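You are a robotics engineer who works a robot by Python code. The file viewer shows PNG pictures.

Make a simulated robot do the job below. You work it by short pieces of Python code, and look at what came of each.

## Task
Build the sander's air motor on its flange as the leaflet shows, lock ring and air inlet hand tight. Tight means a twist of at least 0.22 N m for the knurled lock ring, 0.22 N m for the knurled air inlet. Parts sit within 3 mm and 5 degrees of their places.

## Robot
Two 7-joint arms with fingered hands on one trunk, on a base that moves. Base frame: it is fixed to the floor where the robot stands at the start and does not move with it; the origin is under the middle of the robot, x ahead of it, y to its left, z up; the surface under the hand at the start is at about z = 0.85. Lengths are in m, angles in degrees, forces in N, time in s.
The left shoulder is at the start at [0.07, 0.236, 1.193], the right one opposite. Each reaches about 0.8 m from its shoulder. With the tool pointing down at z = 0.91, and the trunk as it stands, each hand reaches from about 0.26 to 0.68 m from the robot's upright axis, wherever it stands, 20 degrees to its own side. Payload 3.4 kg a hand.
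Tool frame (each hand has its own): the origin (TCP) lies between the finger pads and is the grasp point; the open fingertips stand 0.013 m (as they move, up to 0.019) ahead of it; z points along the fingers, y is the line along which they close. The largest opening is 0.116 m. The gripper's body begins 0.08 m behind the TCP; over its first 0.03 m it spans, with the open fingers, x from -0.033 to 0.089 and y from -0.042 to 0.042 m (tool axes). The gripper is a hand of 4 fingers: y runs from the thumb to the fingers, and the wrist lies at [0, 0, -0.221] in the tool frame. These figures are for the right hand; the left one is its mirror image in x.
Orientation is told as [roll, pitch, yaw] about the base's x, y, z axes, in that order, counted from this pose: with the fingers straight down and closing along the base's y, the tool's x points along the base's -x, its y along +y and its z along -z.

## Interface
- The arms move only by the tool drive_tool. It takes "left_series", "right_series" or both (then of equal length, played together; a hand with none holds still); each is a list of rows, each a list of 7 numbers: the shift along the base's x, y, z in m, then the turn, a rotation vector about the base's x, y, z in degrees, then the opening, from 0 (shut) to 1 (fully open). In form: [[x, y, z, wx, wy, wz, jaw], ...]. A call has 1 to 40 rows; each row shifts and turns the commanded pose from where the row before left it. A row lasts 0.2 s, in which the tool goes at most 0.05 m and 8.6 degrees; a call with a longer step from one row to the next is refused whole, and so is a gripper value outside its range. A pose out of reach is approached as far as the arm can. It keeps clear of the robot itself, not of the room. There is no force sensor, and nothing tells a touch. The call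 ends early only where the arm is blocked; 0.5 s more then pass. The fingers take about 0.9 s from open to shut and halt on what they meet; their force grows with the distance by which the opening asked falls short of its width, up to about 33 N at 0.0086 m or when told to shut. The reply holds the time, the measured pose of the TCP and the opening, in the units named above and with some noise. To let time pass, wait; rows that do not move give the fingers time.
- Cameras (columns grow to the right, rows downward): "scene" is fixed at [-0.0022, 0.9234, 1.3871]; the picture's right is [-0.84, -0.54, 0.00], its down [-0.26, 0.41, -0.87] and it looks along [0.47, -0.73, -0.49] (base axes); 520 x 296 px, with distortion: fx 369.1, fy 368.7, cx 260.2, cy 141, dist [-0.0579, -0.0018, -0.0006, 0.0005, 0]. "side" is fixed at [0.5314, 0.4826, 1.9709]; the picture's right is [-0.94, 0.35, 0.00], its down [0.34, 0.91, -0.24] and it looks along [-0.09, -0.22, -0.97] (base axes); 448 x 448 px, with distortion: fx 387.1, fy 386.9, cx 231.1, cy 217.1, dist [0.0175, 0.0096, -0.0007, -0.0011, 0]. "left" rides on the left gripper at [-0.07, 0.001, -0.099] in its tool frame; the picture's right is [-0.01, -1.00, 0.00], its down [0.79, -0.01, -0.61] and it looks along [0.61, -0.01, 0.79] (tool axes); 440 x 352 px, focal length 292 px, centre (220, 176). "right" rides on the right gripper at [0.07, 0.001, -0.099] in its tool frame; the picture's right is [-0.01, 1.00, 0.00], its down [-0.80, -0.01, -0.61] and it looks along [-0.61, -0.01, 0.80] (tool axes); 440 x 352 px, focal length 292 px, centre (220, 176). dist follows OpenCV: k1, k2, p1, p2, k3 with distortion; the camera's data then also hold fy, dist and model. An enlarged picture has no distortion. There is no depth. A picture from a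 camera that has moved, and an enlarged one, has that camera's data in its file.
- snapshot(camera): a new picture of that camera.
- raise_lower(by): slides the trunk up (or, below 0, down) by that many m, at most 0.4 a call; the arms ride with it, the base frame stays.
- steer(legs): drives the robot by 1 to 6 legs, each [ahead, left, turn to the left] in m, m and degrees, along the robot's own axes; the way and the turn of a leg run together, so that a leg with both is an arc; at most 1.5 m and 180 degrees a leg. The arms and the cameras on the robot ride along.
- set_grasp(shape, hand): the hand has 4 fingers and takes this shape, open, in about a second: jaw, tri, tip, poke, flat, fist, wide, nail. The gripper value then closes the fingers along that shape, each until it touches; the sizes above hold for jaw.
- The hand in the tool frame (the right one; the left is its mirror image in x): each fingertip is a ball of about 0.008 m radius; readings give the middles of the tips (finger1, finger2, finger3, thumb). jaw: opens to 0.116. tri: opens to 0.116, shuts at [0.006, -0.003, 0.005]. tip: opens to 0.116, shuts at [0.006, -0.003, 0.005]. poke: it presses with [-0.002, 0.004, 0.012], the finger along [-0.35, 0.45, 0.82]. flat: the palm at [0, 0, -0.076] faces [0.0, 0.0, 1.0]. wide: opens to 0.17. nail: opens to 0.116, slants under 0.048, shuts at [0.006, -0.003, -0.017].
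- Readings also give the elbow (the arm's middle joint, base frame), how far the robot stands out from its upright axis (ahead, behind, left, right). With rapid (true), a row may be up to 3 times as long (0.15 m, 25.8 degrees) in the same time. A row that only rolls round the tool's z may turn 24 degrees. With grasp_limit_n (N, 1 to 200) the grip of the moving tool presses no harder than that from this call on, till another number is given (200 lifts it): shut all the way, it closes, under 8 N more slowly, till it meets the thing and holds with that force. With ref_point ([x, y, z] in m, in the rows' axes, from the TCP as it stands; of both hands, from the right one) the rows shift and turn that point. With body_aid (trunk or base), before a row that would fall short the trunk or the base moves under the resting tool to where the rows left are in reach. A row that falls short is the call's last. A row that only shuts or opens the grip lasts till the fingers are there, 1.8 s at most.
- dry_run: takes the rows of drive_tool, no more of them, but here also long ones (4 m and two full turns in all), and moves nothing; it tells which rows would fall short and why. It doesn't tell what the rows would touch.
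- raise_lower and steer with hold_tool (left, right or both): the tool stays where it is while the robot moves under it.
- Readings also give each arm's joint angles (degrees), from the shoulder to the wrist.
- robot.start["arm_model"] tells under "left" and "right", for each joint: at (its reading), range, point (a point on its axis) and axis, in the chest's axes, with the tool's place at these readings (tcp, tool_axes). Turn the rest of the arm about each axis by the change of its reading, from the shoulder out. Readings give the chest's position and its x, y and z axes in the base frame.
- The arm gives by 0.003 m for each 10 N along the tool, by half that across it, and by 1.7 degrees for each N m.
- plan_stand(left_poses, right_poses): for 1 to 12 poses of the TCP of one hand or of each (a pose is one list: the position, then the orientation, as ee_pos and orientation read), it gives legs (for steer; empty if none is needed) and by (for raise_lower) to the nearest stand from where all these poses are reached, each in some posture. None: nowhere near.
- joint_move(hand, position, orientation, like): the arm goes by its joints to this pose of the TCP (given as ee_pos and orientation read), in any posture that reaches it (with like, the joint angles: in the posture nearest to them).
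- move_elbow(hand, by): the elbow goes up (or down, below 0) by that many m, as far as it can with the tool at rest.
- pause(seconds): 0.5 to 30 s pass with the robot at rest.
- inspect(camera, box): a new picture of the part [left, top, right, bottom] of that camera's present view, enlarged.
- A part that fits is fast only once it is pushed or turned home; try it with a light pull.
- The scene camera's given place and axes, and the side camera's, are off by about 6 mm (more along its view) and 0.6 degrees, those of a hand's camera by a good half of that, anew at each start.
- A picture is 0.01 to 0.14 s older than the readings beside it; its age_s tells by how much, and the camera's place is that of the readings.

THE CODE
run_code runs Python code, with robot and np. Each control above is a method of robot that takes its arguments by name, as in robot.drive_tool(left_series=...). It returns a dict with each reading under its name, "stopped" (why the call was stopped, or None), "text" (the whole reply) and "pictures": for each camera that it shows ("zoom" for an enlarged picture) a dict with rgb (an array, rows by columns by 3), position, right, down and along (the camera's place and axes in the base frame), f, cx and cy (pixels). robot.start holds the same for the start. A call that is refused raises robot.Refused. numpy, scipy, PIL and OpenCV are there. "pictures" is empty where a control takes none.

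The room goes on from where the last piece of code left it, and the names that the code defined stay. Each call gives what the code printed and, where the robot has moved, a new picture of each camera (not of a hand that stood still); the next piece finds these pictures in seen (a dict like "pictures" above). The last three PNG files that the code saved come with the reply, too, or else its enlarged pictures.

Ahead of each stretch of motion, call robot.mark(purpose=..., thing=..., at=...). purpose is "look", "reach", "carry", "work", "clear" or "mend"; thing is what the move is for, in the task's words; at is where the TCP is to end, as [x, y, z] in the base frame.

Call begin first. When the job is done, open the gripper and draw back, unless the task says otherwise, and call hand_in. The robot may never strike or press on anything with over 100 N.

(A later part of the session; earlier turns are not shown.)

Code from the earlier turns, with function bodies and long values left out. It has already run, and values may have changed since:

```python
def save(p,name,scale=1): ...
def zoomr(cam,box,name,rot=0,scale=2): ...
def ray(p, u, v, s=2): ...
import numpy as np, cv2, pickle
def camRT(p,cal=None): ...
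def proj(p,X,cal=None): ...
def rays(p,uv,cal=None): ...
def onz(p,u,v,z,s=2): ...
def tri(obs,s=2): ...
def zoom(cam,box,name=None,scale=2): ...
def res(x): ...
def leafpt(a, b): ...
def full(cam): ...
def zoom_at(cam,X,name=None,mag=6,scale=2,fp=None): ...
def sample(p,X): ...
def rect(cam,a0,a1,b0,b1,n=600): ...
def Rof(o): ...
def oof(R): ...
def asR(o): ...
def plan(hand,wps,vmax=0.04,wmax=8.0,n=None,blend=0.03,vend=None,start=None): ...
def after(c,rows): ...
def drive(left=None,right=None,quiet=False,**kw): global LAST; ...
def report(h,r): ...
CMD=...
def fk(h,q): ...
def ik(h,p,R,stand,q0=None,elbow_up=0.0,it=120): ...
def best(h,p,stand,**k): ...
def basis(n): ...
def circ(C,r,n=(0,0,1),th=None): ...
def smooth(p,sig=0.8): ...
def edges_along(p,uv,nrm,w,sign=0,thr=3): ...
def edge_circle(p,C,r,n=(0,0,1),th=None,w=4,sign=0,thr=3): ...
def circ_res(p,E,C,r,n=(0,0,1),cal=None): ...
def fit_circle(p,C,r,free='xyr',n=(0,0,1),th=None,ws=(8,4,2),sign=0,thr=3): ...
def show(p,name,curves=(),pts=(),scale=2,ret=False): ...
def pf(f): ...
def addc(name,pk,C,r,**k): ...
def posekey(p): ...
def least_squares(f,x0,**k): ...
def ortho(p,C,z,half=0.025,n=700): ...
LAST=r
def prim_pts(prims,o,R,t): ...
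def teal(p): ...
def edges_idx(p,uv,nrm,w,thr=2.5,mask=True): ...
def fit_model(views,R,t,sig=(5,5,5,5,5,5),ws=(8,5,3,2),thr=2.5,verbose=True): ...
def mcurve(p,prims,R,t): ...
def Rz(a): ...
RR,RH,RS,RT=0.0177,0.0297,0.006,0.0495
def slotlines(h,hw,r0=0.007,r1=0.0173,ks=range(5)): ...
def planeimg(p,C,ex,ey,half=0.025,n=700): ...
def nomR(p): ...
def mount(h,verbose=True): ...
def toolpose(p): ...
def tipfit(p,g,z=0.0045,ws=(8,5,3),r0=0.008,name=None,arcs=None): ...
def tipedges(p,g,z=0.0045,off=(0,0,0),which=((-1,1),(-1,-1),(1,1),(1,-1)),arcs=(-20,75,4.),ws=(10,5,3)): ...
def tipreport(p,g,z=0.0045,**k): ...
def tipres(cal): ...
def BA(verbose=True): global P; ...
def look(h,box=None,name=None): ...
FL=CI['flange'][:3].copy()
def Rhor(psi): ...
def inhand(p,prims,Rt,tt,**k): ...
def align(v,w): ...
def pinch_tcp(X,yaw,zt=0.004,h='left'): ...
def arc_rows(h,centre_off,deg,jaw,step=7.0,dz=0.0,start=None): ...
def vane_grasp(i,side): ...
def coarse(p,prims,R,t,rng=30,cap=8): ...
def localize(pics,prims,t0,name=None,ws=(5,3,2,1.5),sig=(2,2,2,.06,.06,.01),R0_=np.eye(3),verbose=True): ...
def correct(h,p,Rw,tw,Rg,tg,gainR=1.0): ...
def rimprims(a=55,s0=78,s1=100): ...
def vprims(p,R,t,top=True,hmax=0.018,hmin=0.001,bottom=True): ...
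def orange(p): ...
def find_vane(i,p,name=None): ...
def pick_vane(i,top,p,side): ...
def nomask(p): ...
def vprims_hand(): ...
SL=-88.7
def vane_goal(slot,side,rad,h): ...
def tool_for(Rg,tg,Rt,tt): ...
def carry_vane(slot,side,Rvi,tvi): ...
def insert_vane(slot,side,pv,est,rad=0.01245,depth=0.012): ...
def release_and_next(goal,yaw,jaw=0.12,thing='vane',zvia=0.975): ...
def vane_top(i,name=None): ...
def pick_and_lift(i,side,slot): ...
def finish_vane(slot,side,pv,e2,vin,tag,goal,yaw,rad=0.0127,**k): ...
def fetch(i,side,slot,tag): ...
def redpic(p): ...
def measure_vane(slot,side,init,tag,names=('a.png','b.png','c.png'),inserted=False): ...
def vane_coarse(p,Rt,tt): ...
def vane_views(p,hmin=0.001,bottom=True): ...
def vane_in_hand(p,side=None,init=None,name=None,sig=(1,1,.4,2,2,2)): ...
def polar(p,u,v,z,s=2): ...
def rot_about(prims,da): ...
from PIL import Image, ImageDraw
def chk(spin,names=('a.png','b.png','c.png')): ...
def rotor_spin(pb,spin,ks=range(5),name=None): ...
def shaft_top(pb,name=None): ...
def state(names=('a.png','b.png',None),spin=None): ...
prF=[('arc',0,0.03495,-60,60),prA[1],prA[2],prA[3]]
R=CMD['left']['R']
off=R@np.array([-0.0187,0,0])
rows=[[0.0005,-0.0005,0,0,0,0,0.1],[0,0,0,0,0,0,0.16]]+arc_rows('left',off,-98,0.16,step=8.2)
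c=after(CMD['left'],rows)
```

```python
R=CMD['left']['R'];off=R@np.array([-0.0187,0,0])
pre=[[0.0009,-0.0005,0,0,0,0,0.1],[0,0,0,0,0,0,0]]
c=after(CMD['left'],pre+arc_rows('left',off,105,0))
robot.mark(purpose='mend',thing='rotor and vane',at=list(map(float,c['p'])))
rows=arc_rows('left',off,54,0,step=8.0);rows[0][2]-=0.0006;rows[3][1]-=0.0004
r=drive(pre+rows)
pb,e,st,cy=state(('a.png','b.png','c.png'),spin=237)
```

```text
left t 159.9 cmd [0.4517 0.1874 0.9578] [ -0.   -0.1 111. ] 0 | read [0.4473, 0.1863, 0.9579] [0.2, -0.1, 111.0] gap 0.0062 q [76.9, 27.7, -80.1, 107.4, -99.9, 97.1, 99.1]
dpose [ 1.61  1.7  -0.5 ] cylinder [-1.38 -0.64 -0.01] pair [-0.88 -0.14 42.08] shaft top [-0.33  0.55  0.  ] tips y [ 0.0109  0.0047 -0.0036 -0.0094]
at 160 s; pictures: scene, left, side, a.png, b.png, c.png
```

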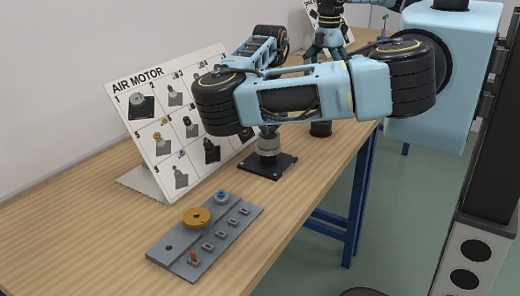

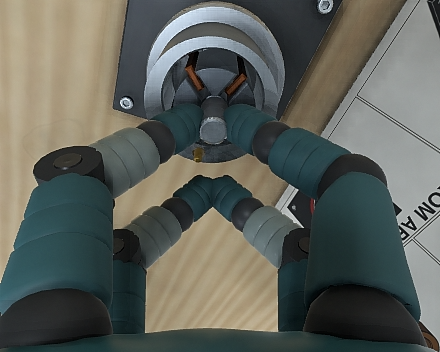

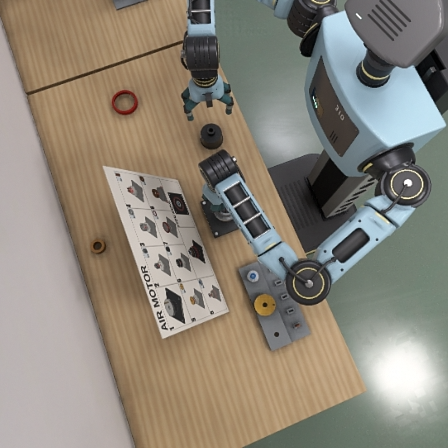

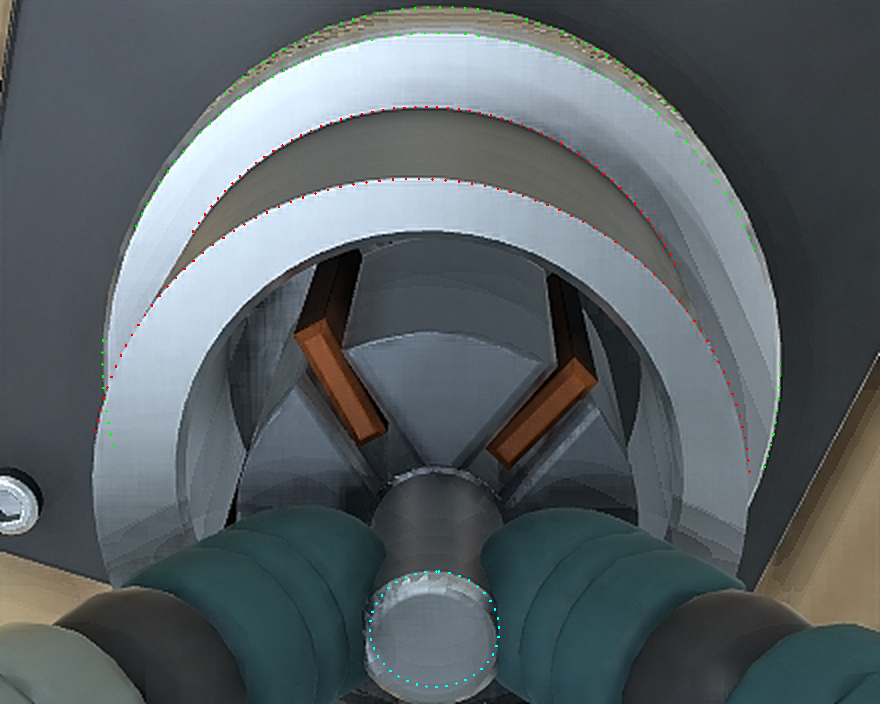

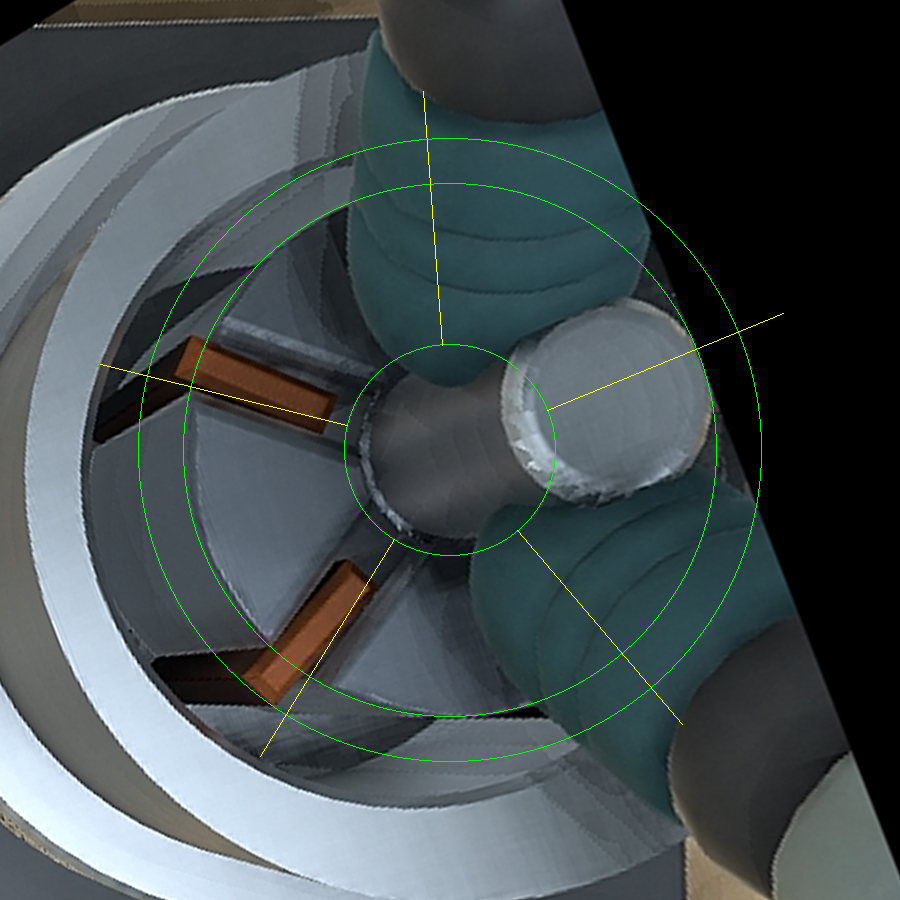

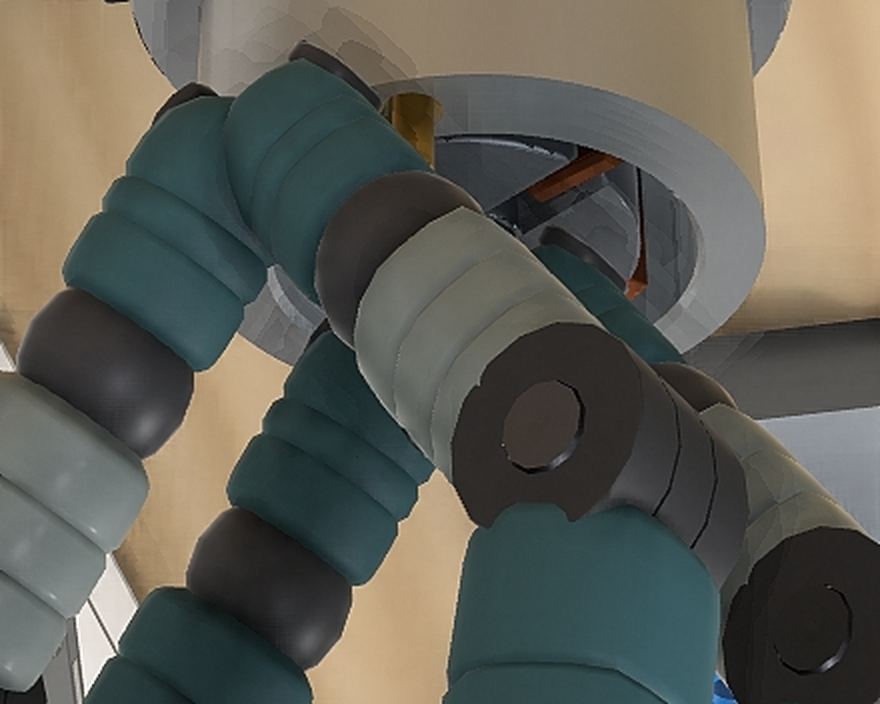

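```python
R=CMD['left']['R'];off=R@np.array([-0.0187,0,0])
rows=arc_rows('left',off,55,0,step=8.0)
for q in rows: q[0]+=0.0012/len(rows);q[1]-=0.0005/len(rows)
r=drive(rows)
pb,e,st,cy=state(('a.png','b.png','c.png'),spin=288)
```

```text
left t 161.9 cmd [0.4644 0.1999 0.9578] [  0.   -0.1 166. ] 0 | read [0.461, 0.2005, 0.9564] [-0.1, -0.1, 165.9] gap 0.0062 q [74.4, 29.0, -76.8, 106.0, -101.8, 98.9, 150.5]
dpose [ 0.58  2.83 -0.44] cylinder [-0.42 -0.44 -0.01] pair [ 0.67 -1.   42.63] shaft top [ 1.31 -0.97  0.  ] tips y [ 0.0109  0.0047 -0.0036 -0.0094]
at 162 s; pictures: scene, left, side, a.png, b.png, c.png
```

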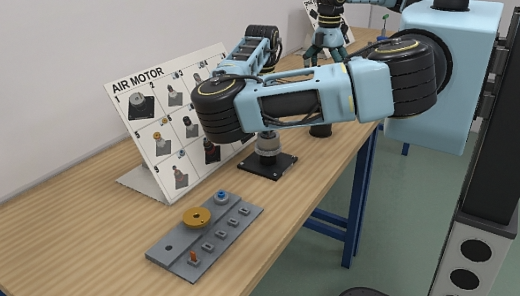

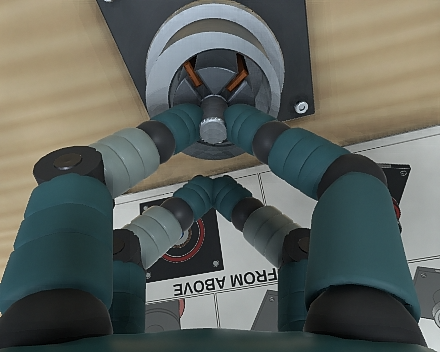

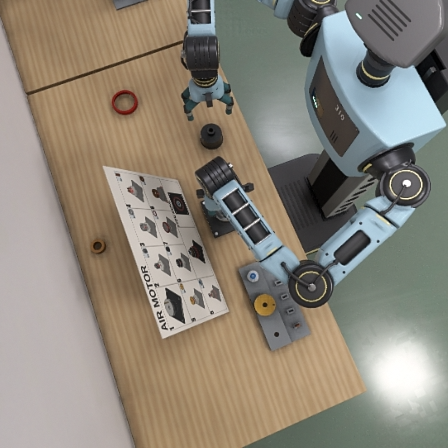

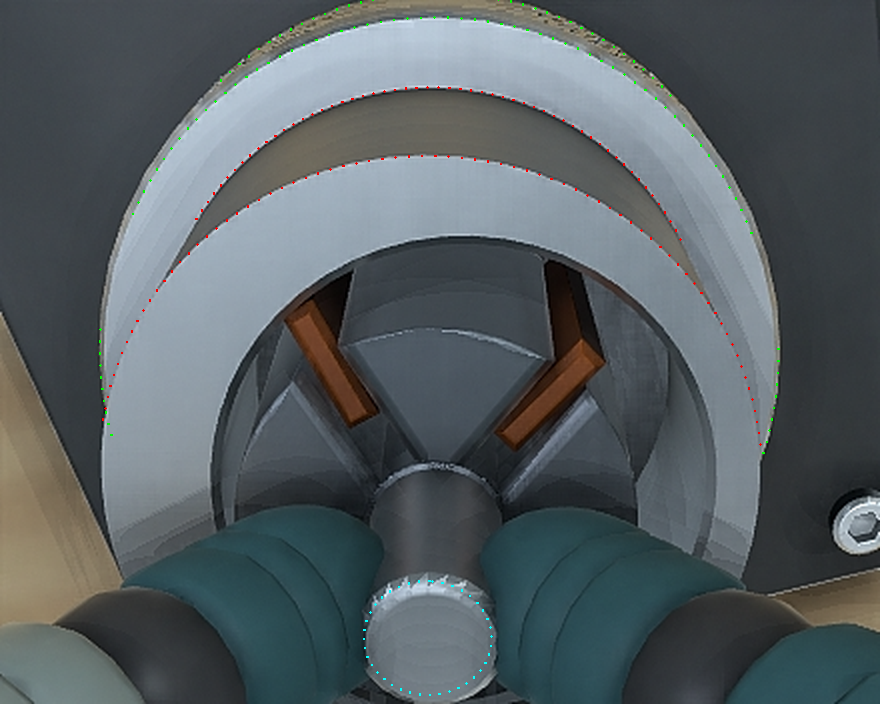

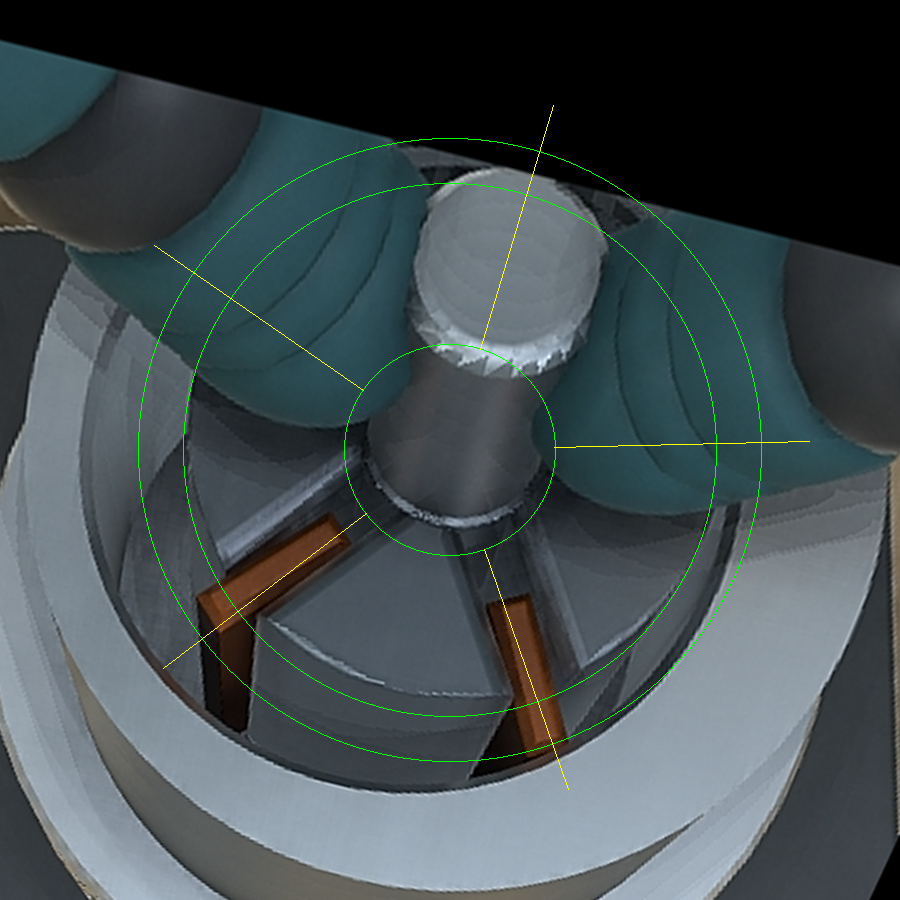

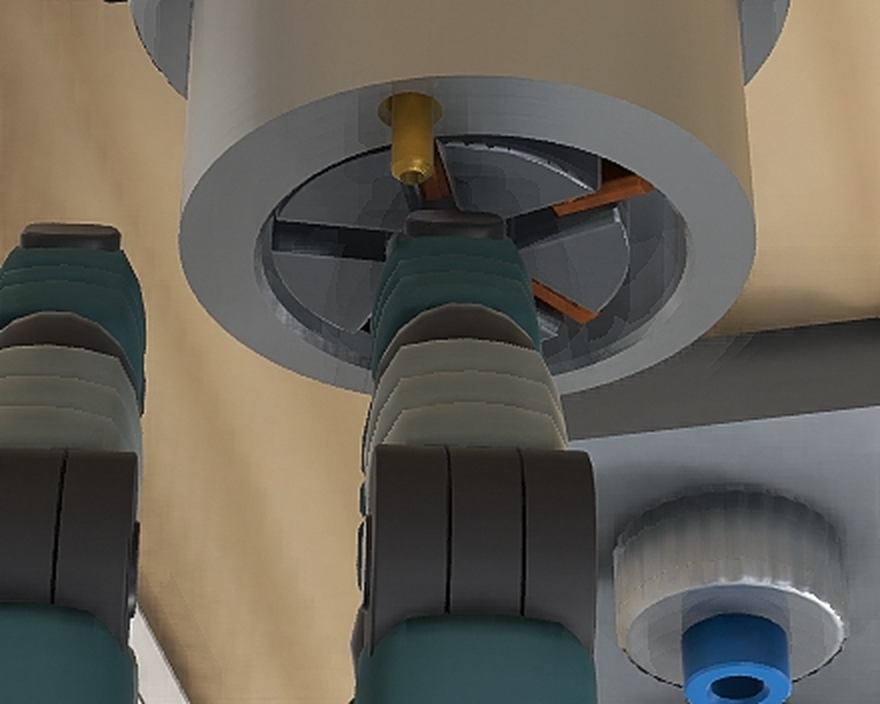

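```python
r=drive([[-0.001,0.0006,0,0,0,0,0],[0,0,0,0,0,0,0.08],[0,0,0.001,0,0,0,0.13]])
pb,e,st,cy=state(('a.png','b.png','c.png'),spin=288)
```

```text
left t 163.0 cmd [0.4634 0.2005 0.9588] [  0.   -0.1 166. ] 0.13 | read [0.4592, 0.1999, 0.9583] [-0.2, -0.2, 165.9] gap 0.0138 q [74.5, 29.0, -76.7, 106.3, -101.6, 99.2, 150.6]
dpose [ 1.09  3.26 -0.4 ] cylinder [-0.4  -0.44 -0.01] pair [-0.13  0.29 44.  ] shaft top [ 0.69 -0.2   0.  ] tips y [ 0.0141  0.0134 -0.0117 -0.0145]
at 163 s; pictures: scene, left, side, a.png, b.png, c.png
```

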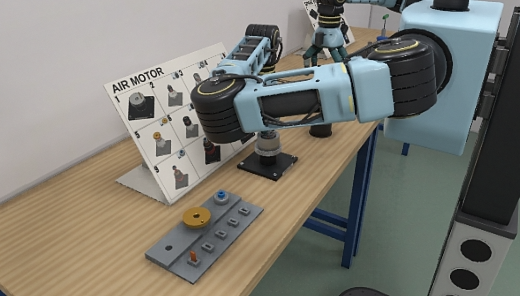

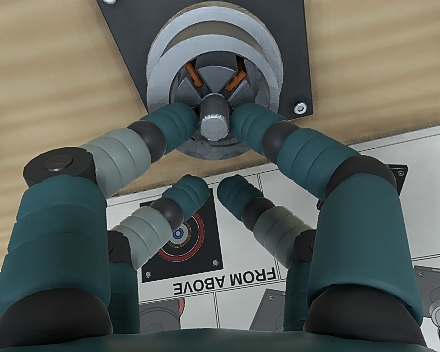

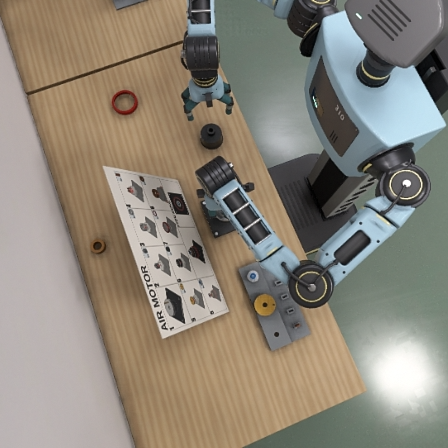

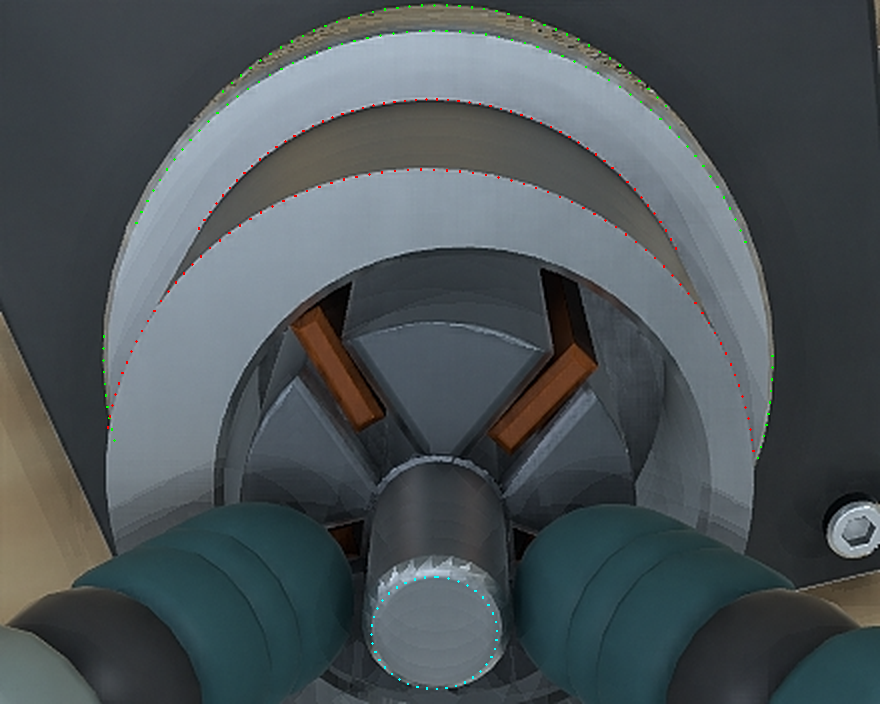

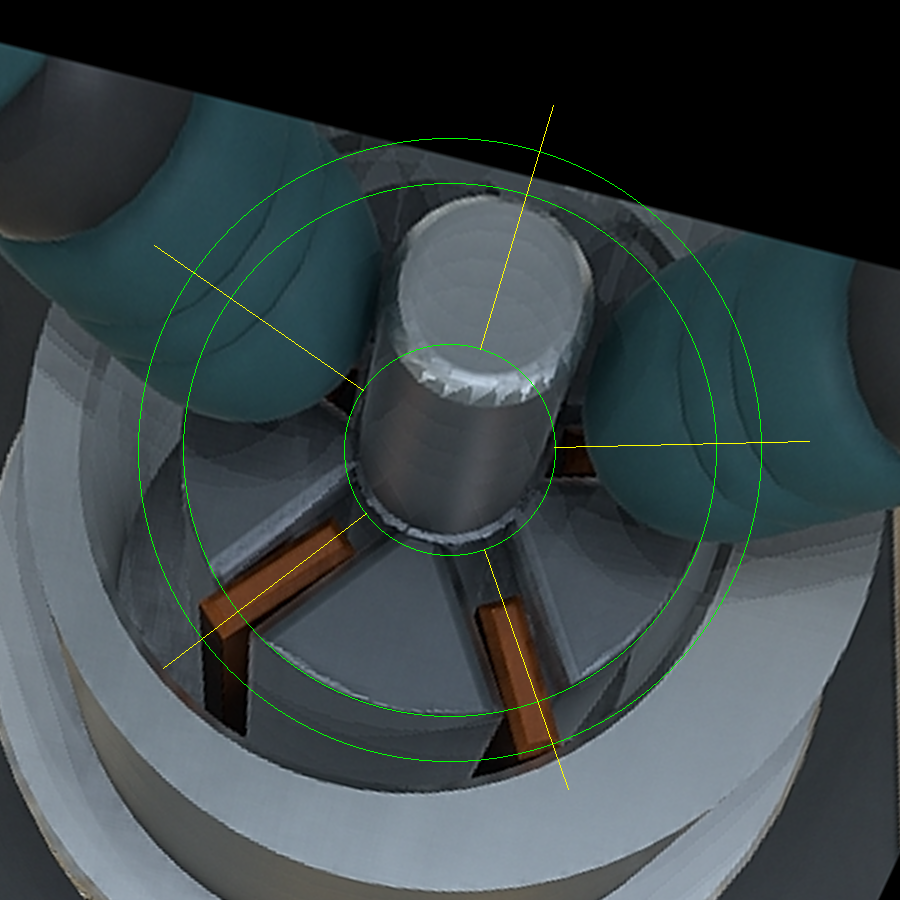

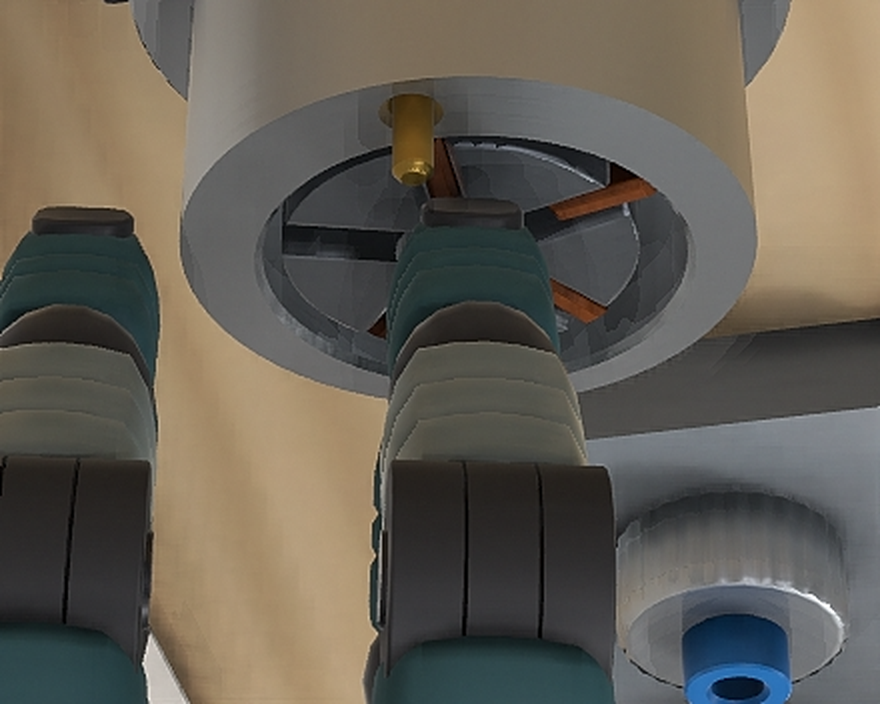

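```python
goal=np.r_[FL[:2]+[0.0034-0.0004,-0.0005-0.0003],0.9335]
robot.mark(purpose='mend',thing='cylinder and vane',at=list(map(float,goal)))
p0=CMD['left']['p'].copy()
rows=plan('left',[(p0+[0,0,0.006],None,0.3),([goal[0]+0.004,goal[1],0.963],135,0.55),([goal[0],goal[1],0.952],100,0.53),(goal,90,0.52)],vmax=0.012,wmax=8,blend=0.004)
print(np.round(rows,4))
t=robot.dry_run(left_series=rows)['text'].split('\n')[0];print(t)
```

```text
[[ 0.      0.      0.002  -0.      0.      0.      0.1878]
 [-0.0019  0.0005  0.0035 -0.0062 -0.0108 -3.8279  0.3229]
 [-0.0036  0.001  -0.0001 -0.012  -0.021  -7.4022  0.3906]
 [-0.0036  0.001  -0.0004 -0.012  -0.021  -7.4022  0.4503]
 [-0.0035  0.0009 -0.0005 -0.0114 -0.0198 -7.4022  0.5066]
 [-0.0023  0.0005 -0.0013 -0.0064 -0.011  -7.4022  0.536 ]
 [-0.0014  0.0002 -0.002  -0.0024 -0.0039 -7.4022  0.5438]
 [-0.0009  0.     -0.0023 -0.0002 -0.0001 -7.4022  0.5401]
 [-0.0008  0.     -0.0023 -0.0001  0.0001 -7.4022  0.5359]
 [-0.0008  0.     -0.003  -0.0001  0.0001 -7.4022  0.5315]
 [-0.0004  0.     -0.0076 -0.0001  0.0001 -6.9525  0.526 ]
 [ 0.      0.     -0.0083 -0.0001  0.     -4.5014  0.5215]
 [ 0.      0.     -0.0028 -0.      0.     -1.5005  0.52  ]]
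every row is in reach
at 163 s; pictures: scene, side
```

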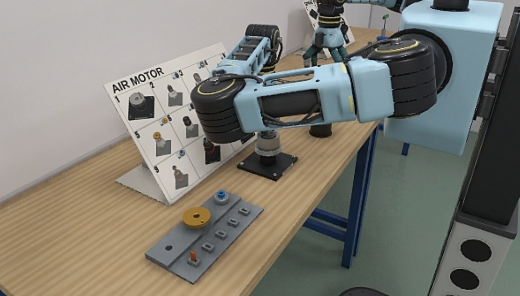

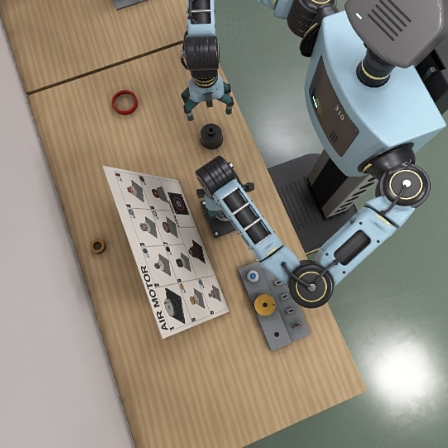

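```python
r=drive(rows)
FB2=[120,50,320,210]
pf=look('left',None,'a.png');pr=zoom_at('right',FL+[0,0,0.03],'b.png')
```

```text
left t 166.1 cmd [0.4443 0.2046 0.9335] [ 0.  0. 90.] 0.52 | read [0.4409, 0.204, 0.9325] [0.1, -0.1, 90.1] gap 0.0606 q [74.6, 31.8, -82.1, 110.7, -102.4, 94.3, 77.7]
at 166 s; pictures: scene, left, side, a.png, b.png
```

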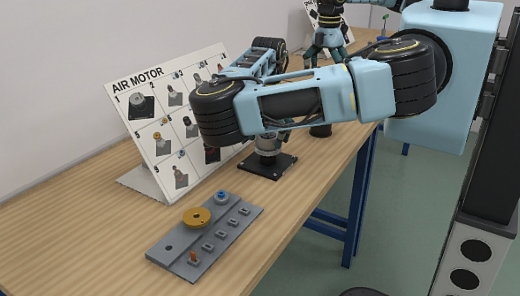

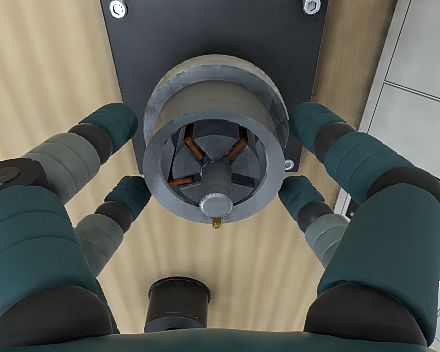

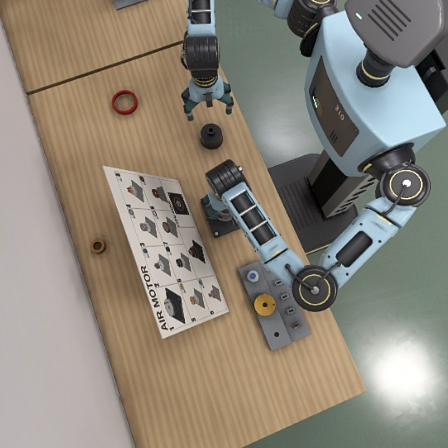

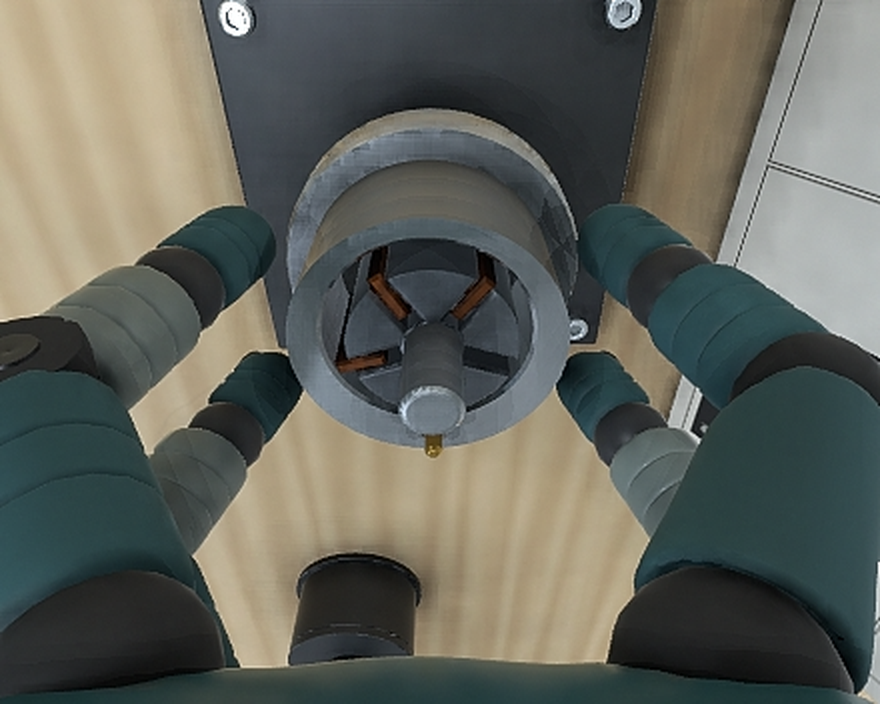

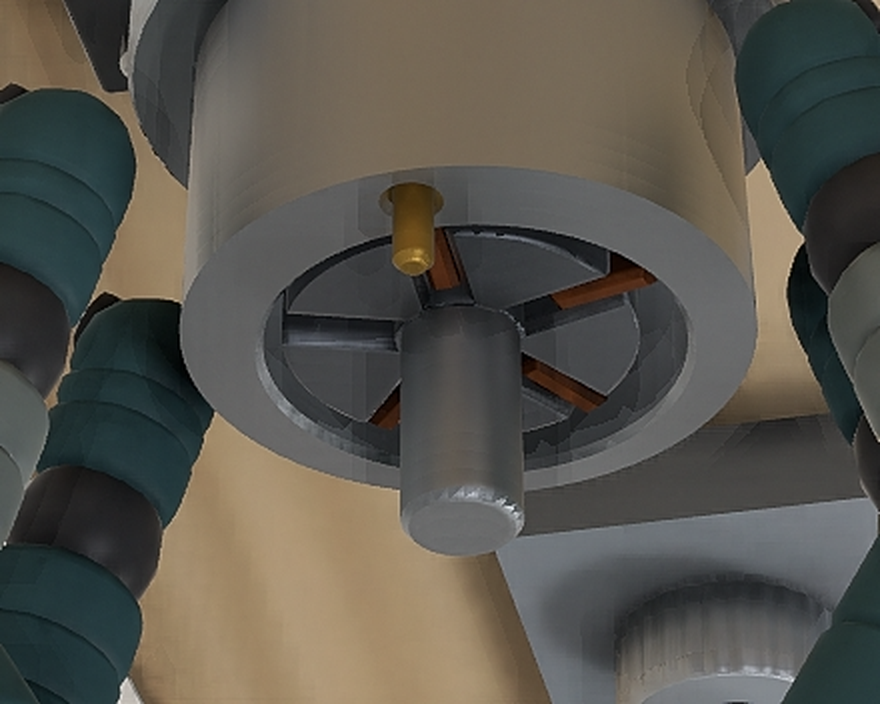

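```python
prC2=[('arc',0,0.029,-50,50),('circ',0.03,0.029,0,359)]
def state2(names=('a.png','b.png',None),spin=0,box=[110,50,330,226]):
    pb=look('left',box)
    d=localize([pb],prF,FL,verbose=False,ws=(8,5,3,2,1.5),sig=(2,2,1,.06,.06,.01))
    t1=coarse(pb,prC2,np.eye(3),FL)
    Rc,tc=fit_model([(pb,prC2)],np.eye(3),np.r_[t1[:2],FL[2]],sig=(2,2,.6,.02,.02,.01),ws=(8,5,3,2),verbose=False)
    R_,t_=toolpose(pb);ft=np.array(LAST['left_fingertips'])
    e=t_+R_@ft.mean(0)-FL
    print('dpose',(d[:3]*1000).round(2),'cylinder',((tc-FL)*1000).round(2),'tips mid',(e*1000).round(2),'tips y',ft[:,1])
    cur=[mcurve(pb,prF,np.eye(3),FL),mcurve(pb,prC2,Rc,tc)]
    if names[0]: show(pb,names[0],cur)
    if names[1]:
        im=Image.fromarray(ortho(pb,FL,FL[2]+RH,0.03,900).astype(np.uint8));dr=ImageDraw.Draw(im)
        for rr in (7.05,17.75,20.75): dr.ellipse([450-15*rr,450-15*rr,450+15*rr,450+15*rr],outline=(0,255,0))
        for k in range(5):
            a=np.radians(SL+spin+72*k);dr.line([450-15*21*np.sin(a),450-15*21*np.cos(a),450-15*25*np.sin(a),450-15*25*np.cos(a)],fill=(255,255,0))
        im.save(names[1])
    if names[2]: zoom_at('right',FL+[0,0,0.04],names[2])
    return pb,e,tc-FL
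pb,e,cy=state2()
```

```text
dpose [ 0.73  1.62 -0.28] cylinder [-0.68 -0.76 -0.86] tips mid [-0.73 -0.82 17.43] tips y [ 0.0389  0.0382 -0.0385 -0.0382]
at 166 s; pictures: a.png, b.png
```

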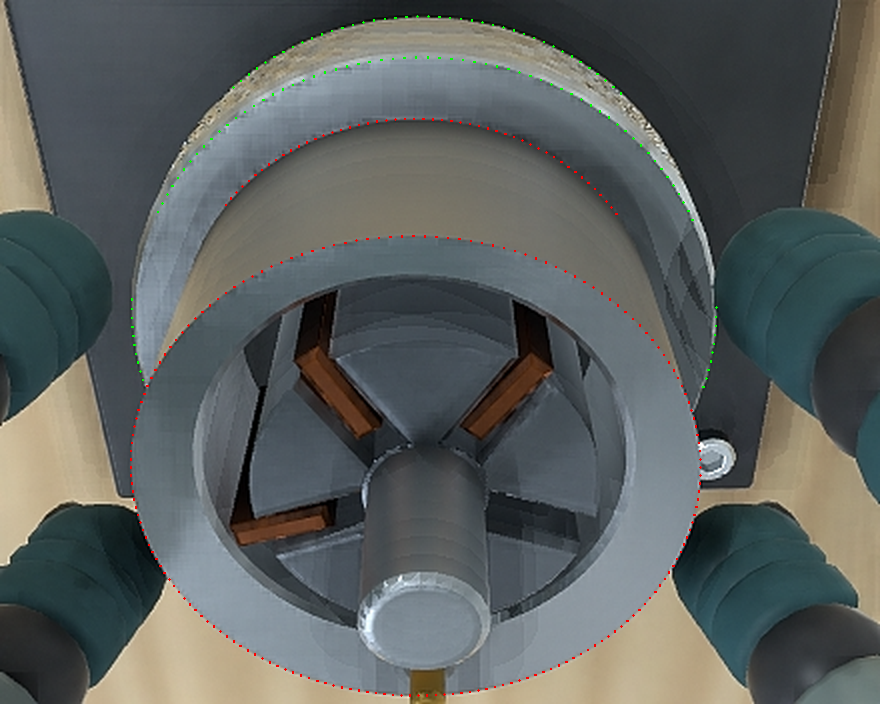

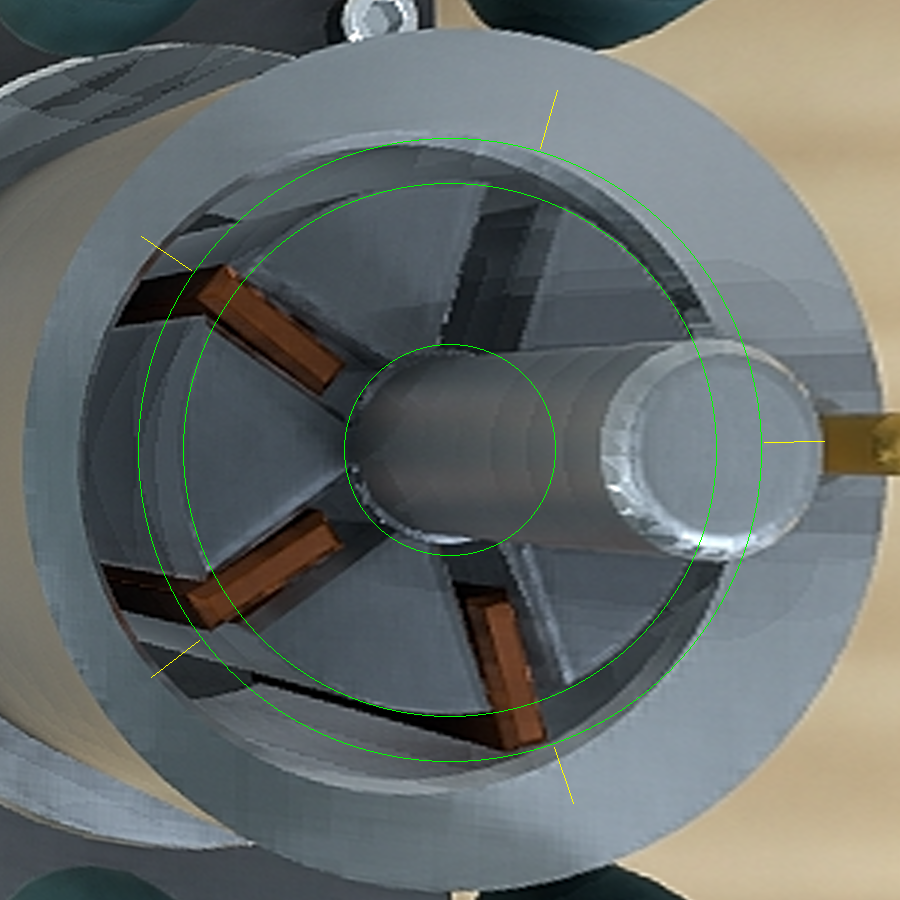

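```python
r=drive([[0,0.0004,0,0,0,0,0.44],[0,0,0,0,0,0,0]]+[[0.0023/3,0,-0.0002,0,0,-5.4/3,0]]*3,grasp_limit_n=10)
pb,e,cy=state2(('a.png','b.png','c.png'))
```

```text
left t 168.2 cmd [0.4466 0.205  0.9329] [ 0.   0.  84.6] 0 | read [0.442, 0.2057, 0.9338] [0.4, 0.0, 84.7] gap 0.0429 q [74.9, 31.7, -82.3, 110.1, -102.0, 94.1, 71.8]
dpose [ 2.71  1.06 -1.45] cylinder [ 1.02 -0.64 -0.5 ] tips mid [ 1.36 -0.23 17.95] tips y [ 0.0284  0.028  -0.029  -0.0278]
at 168 s; pictures: scene, left, side, a.png, b.png, c.png
```

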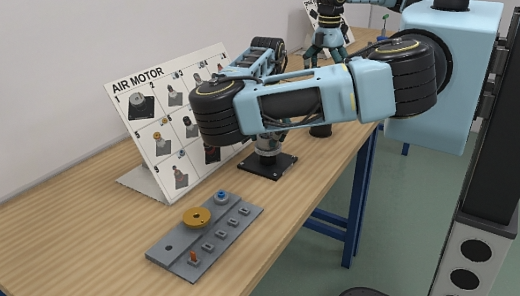

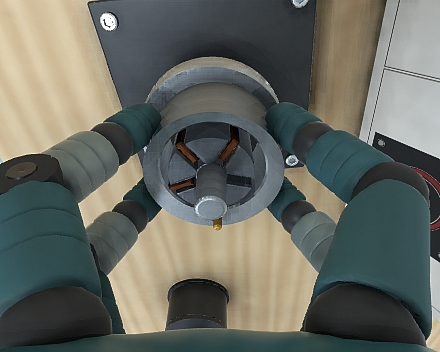

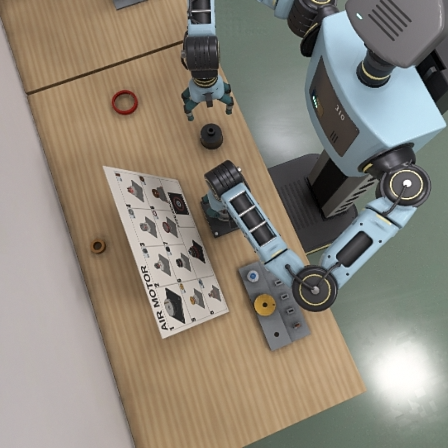

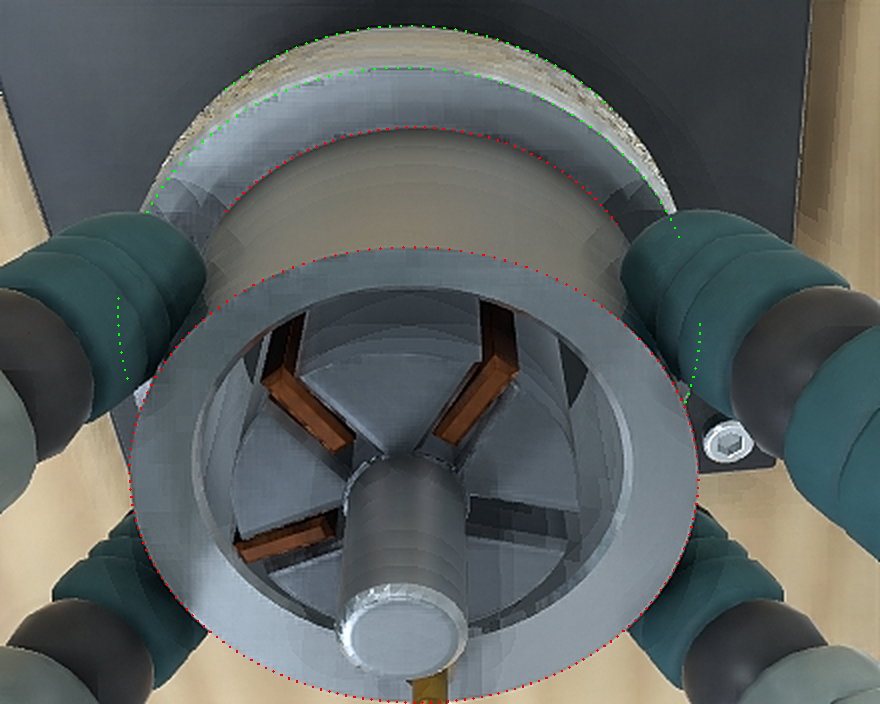

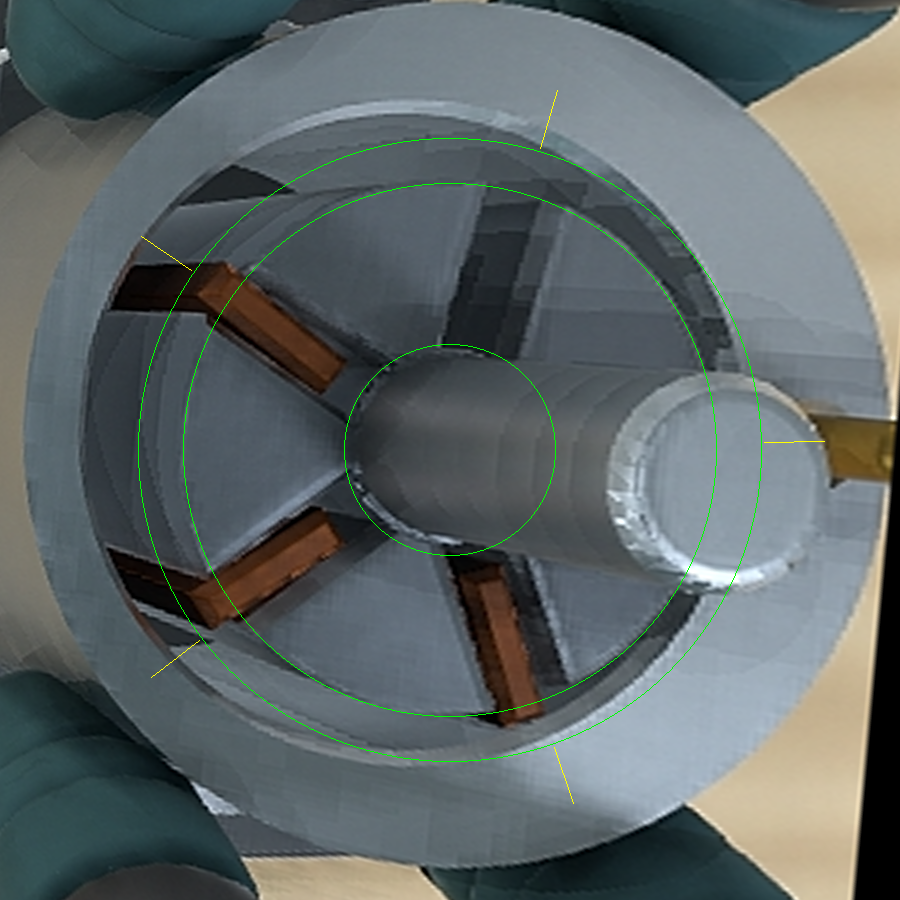

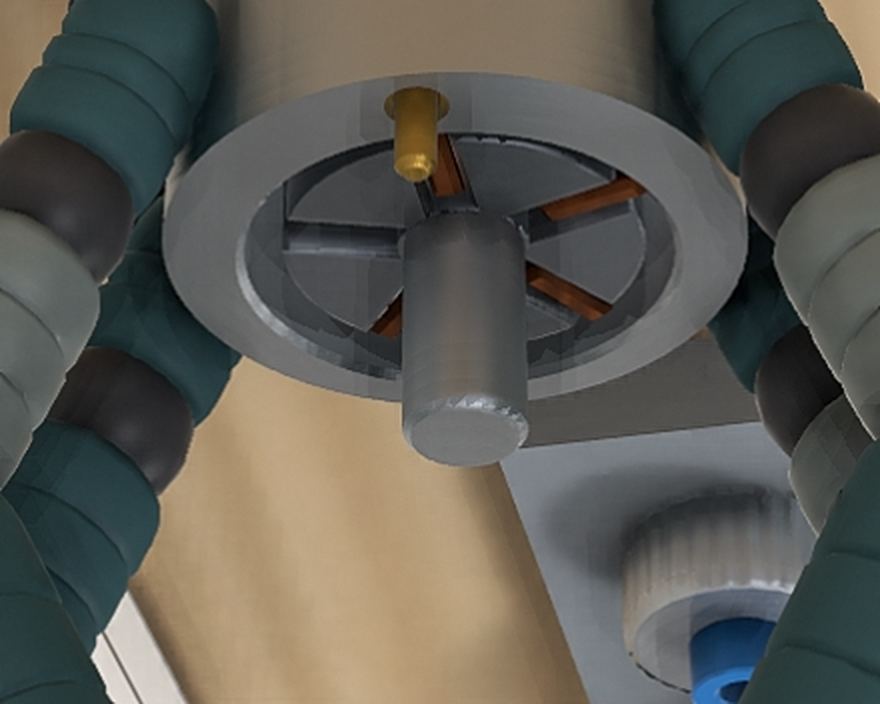

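```python
r=drive([[-0.0012/2,0.0002,0,0,0,2.8/2,0]]*2)
pb,e,cy=state2(('a.png','b.png','c.png'))
```

```text
left t 169.0 cmd [0.4454 0.2054 0.9329] [ 0.   0.  87.4] 0 | read [0.4415, 0.2058, 0.9338] [0.3, 0.0, 87.2] gap 0.0429 q [74.8, 31.8, -82.1, 110.3, -102.1, 94.2, 74.3]
dpose [ 2.01  0.45 -0.76] cylinder [ 0.61 -0.69 -1.09] tips mid [ 0.94 -0.22 17.42] tips y [ 0.0284  0.028  -0.029  -0.0278]
at 169 s; pictures: scene, side, a.png, b.png, c.png
```

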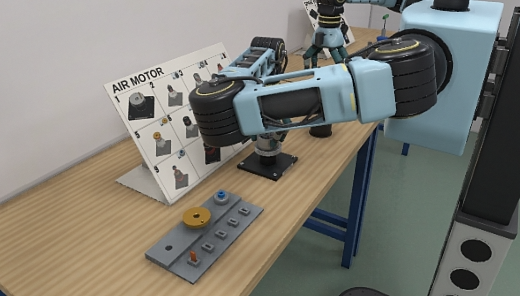

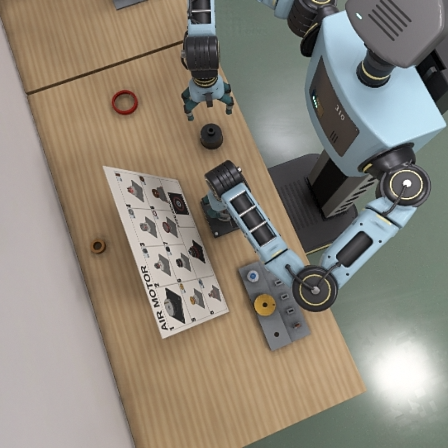

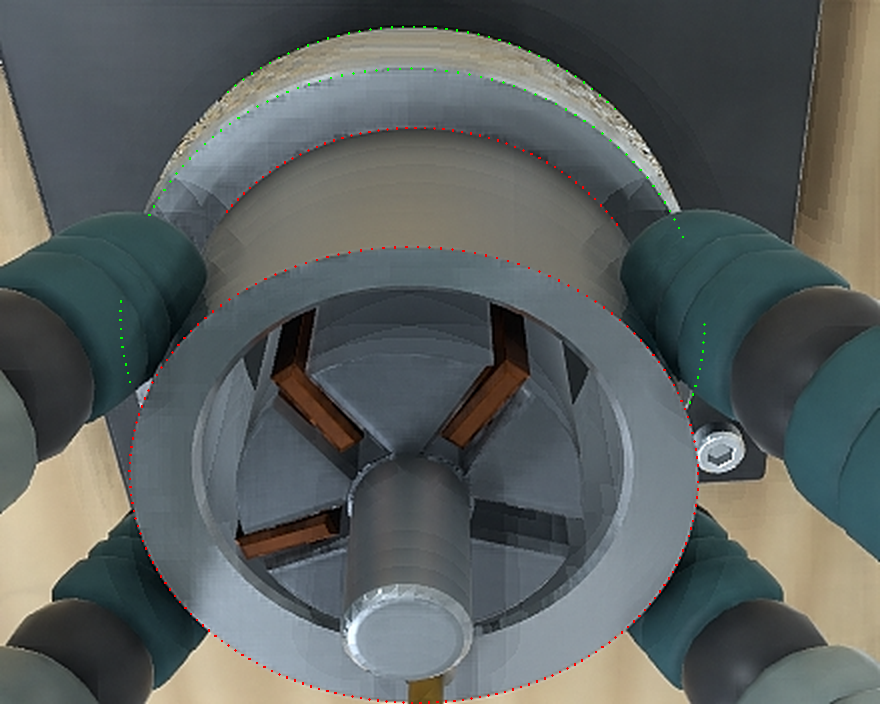

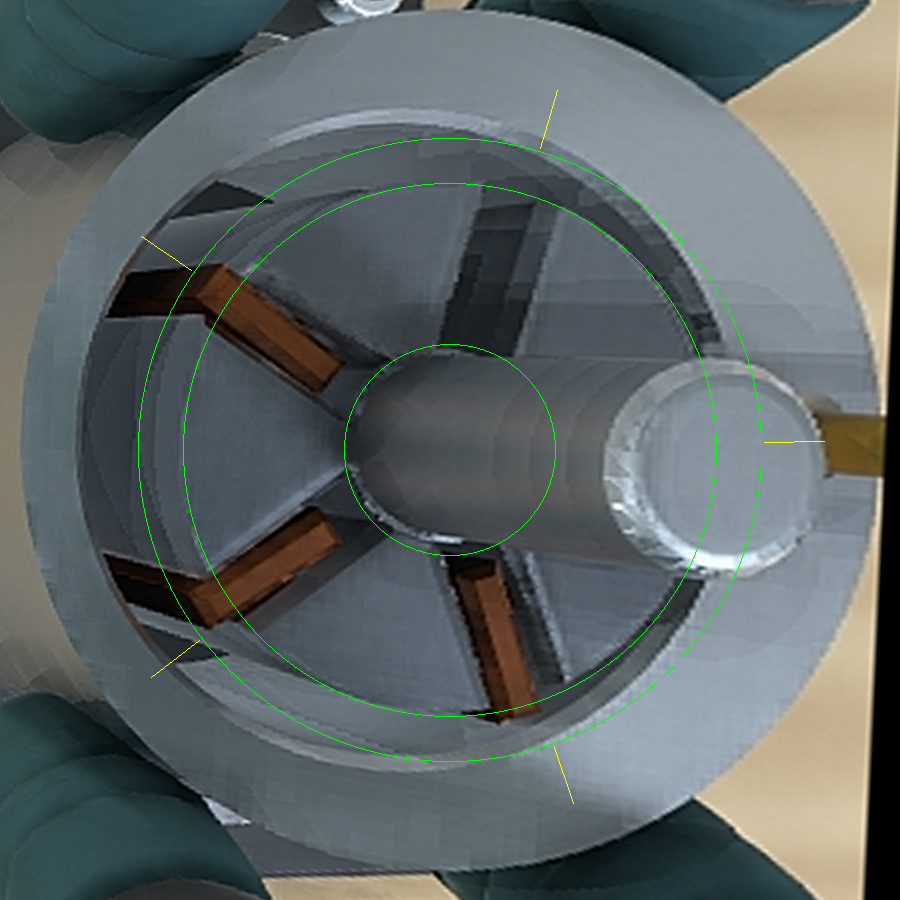

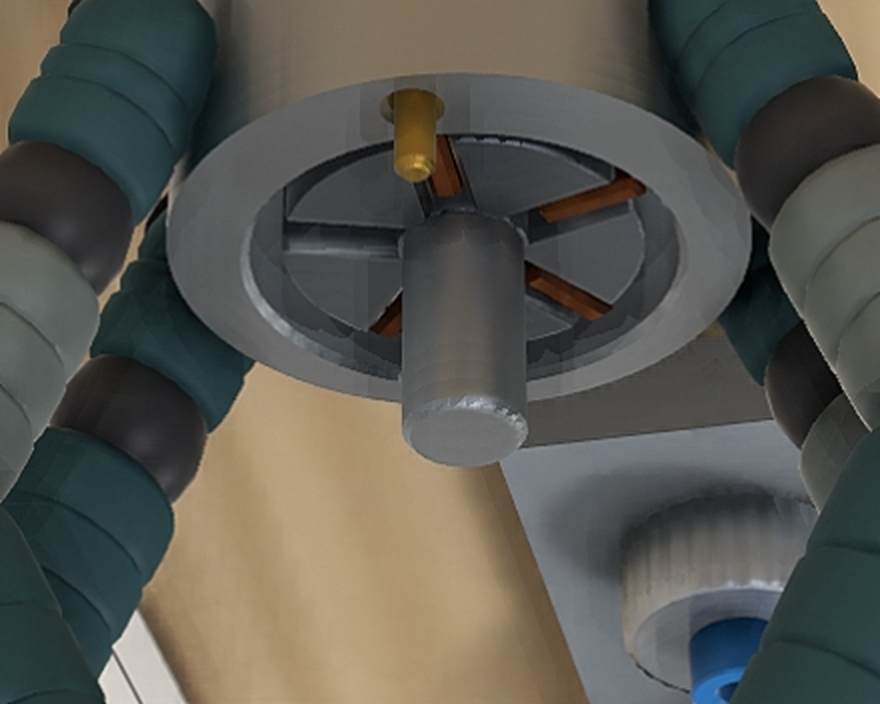

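```python
r=drive([[-0.0007,0,-0.0008,0,0,1.2,0],[0,0,0,0,0,0,0]],quiet=True)
robot.mark(purpose='clear',thing='cylinder',at=list(map(float,CMD['left']['p']+[0,0,0.05])))
r=drive([[0,0,0,0,0,0,0.5]])
pb,e,cy=state2(('a.png','b.png','c.png'))
```

```text
left t 170.7 cmd [0.4447 0.2054 0.9321] [ 0.   0.  88.6] 0.5 | read [0.4415, 0.206, 0.9308] [0.3, -0.1, 88.3] gap 0.0578 q [74.5, 31.9, -82.2, 110.4, -102.3, 94.1, 75.6]
dpose [ 1.96 -0.   -0.73] cylinder [ 0.12 -0.6  -0.74] tips mid [ 0.35  0.18 16.03] tips y [ 0.0366  0.0374 -0.0371 -0.0376]
at 171 s; pictures: scene, left, side, a.png, b.png, c.png
```

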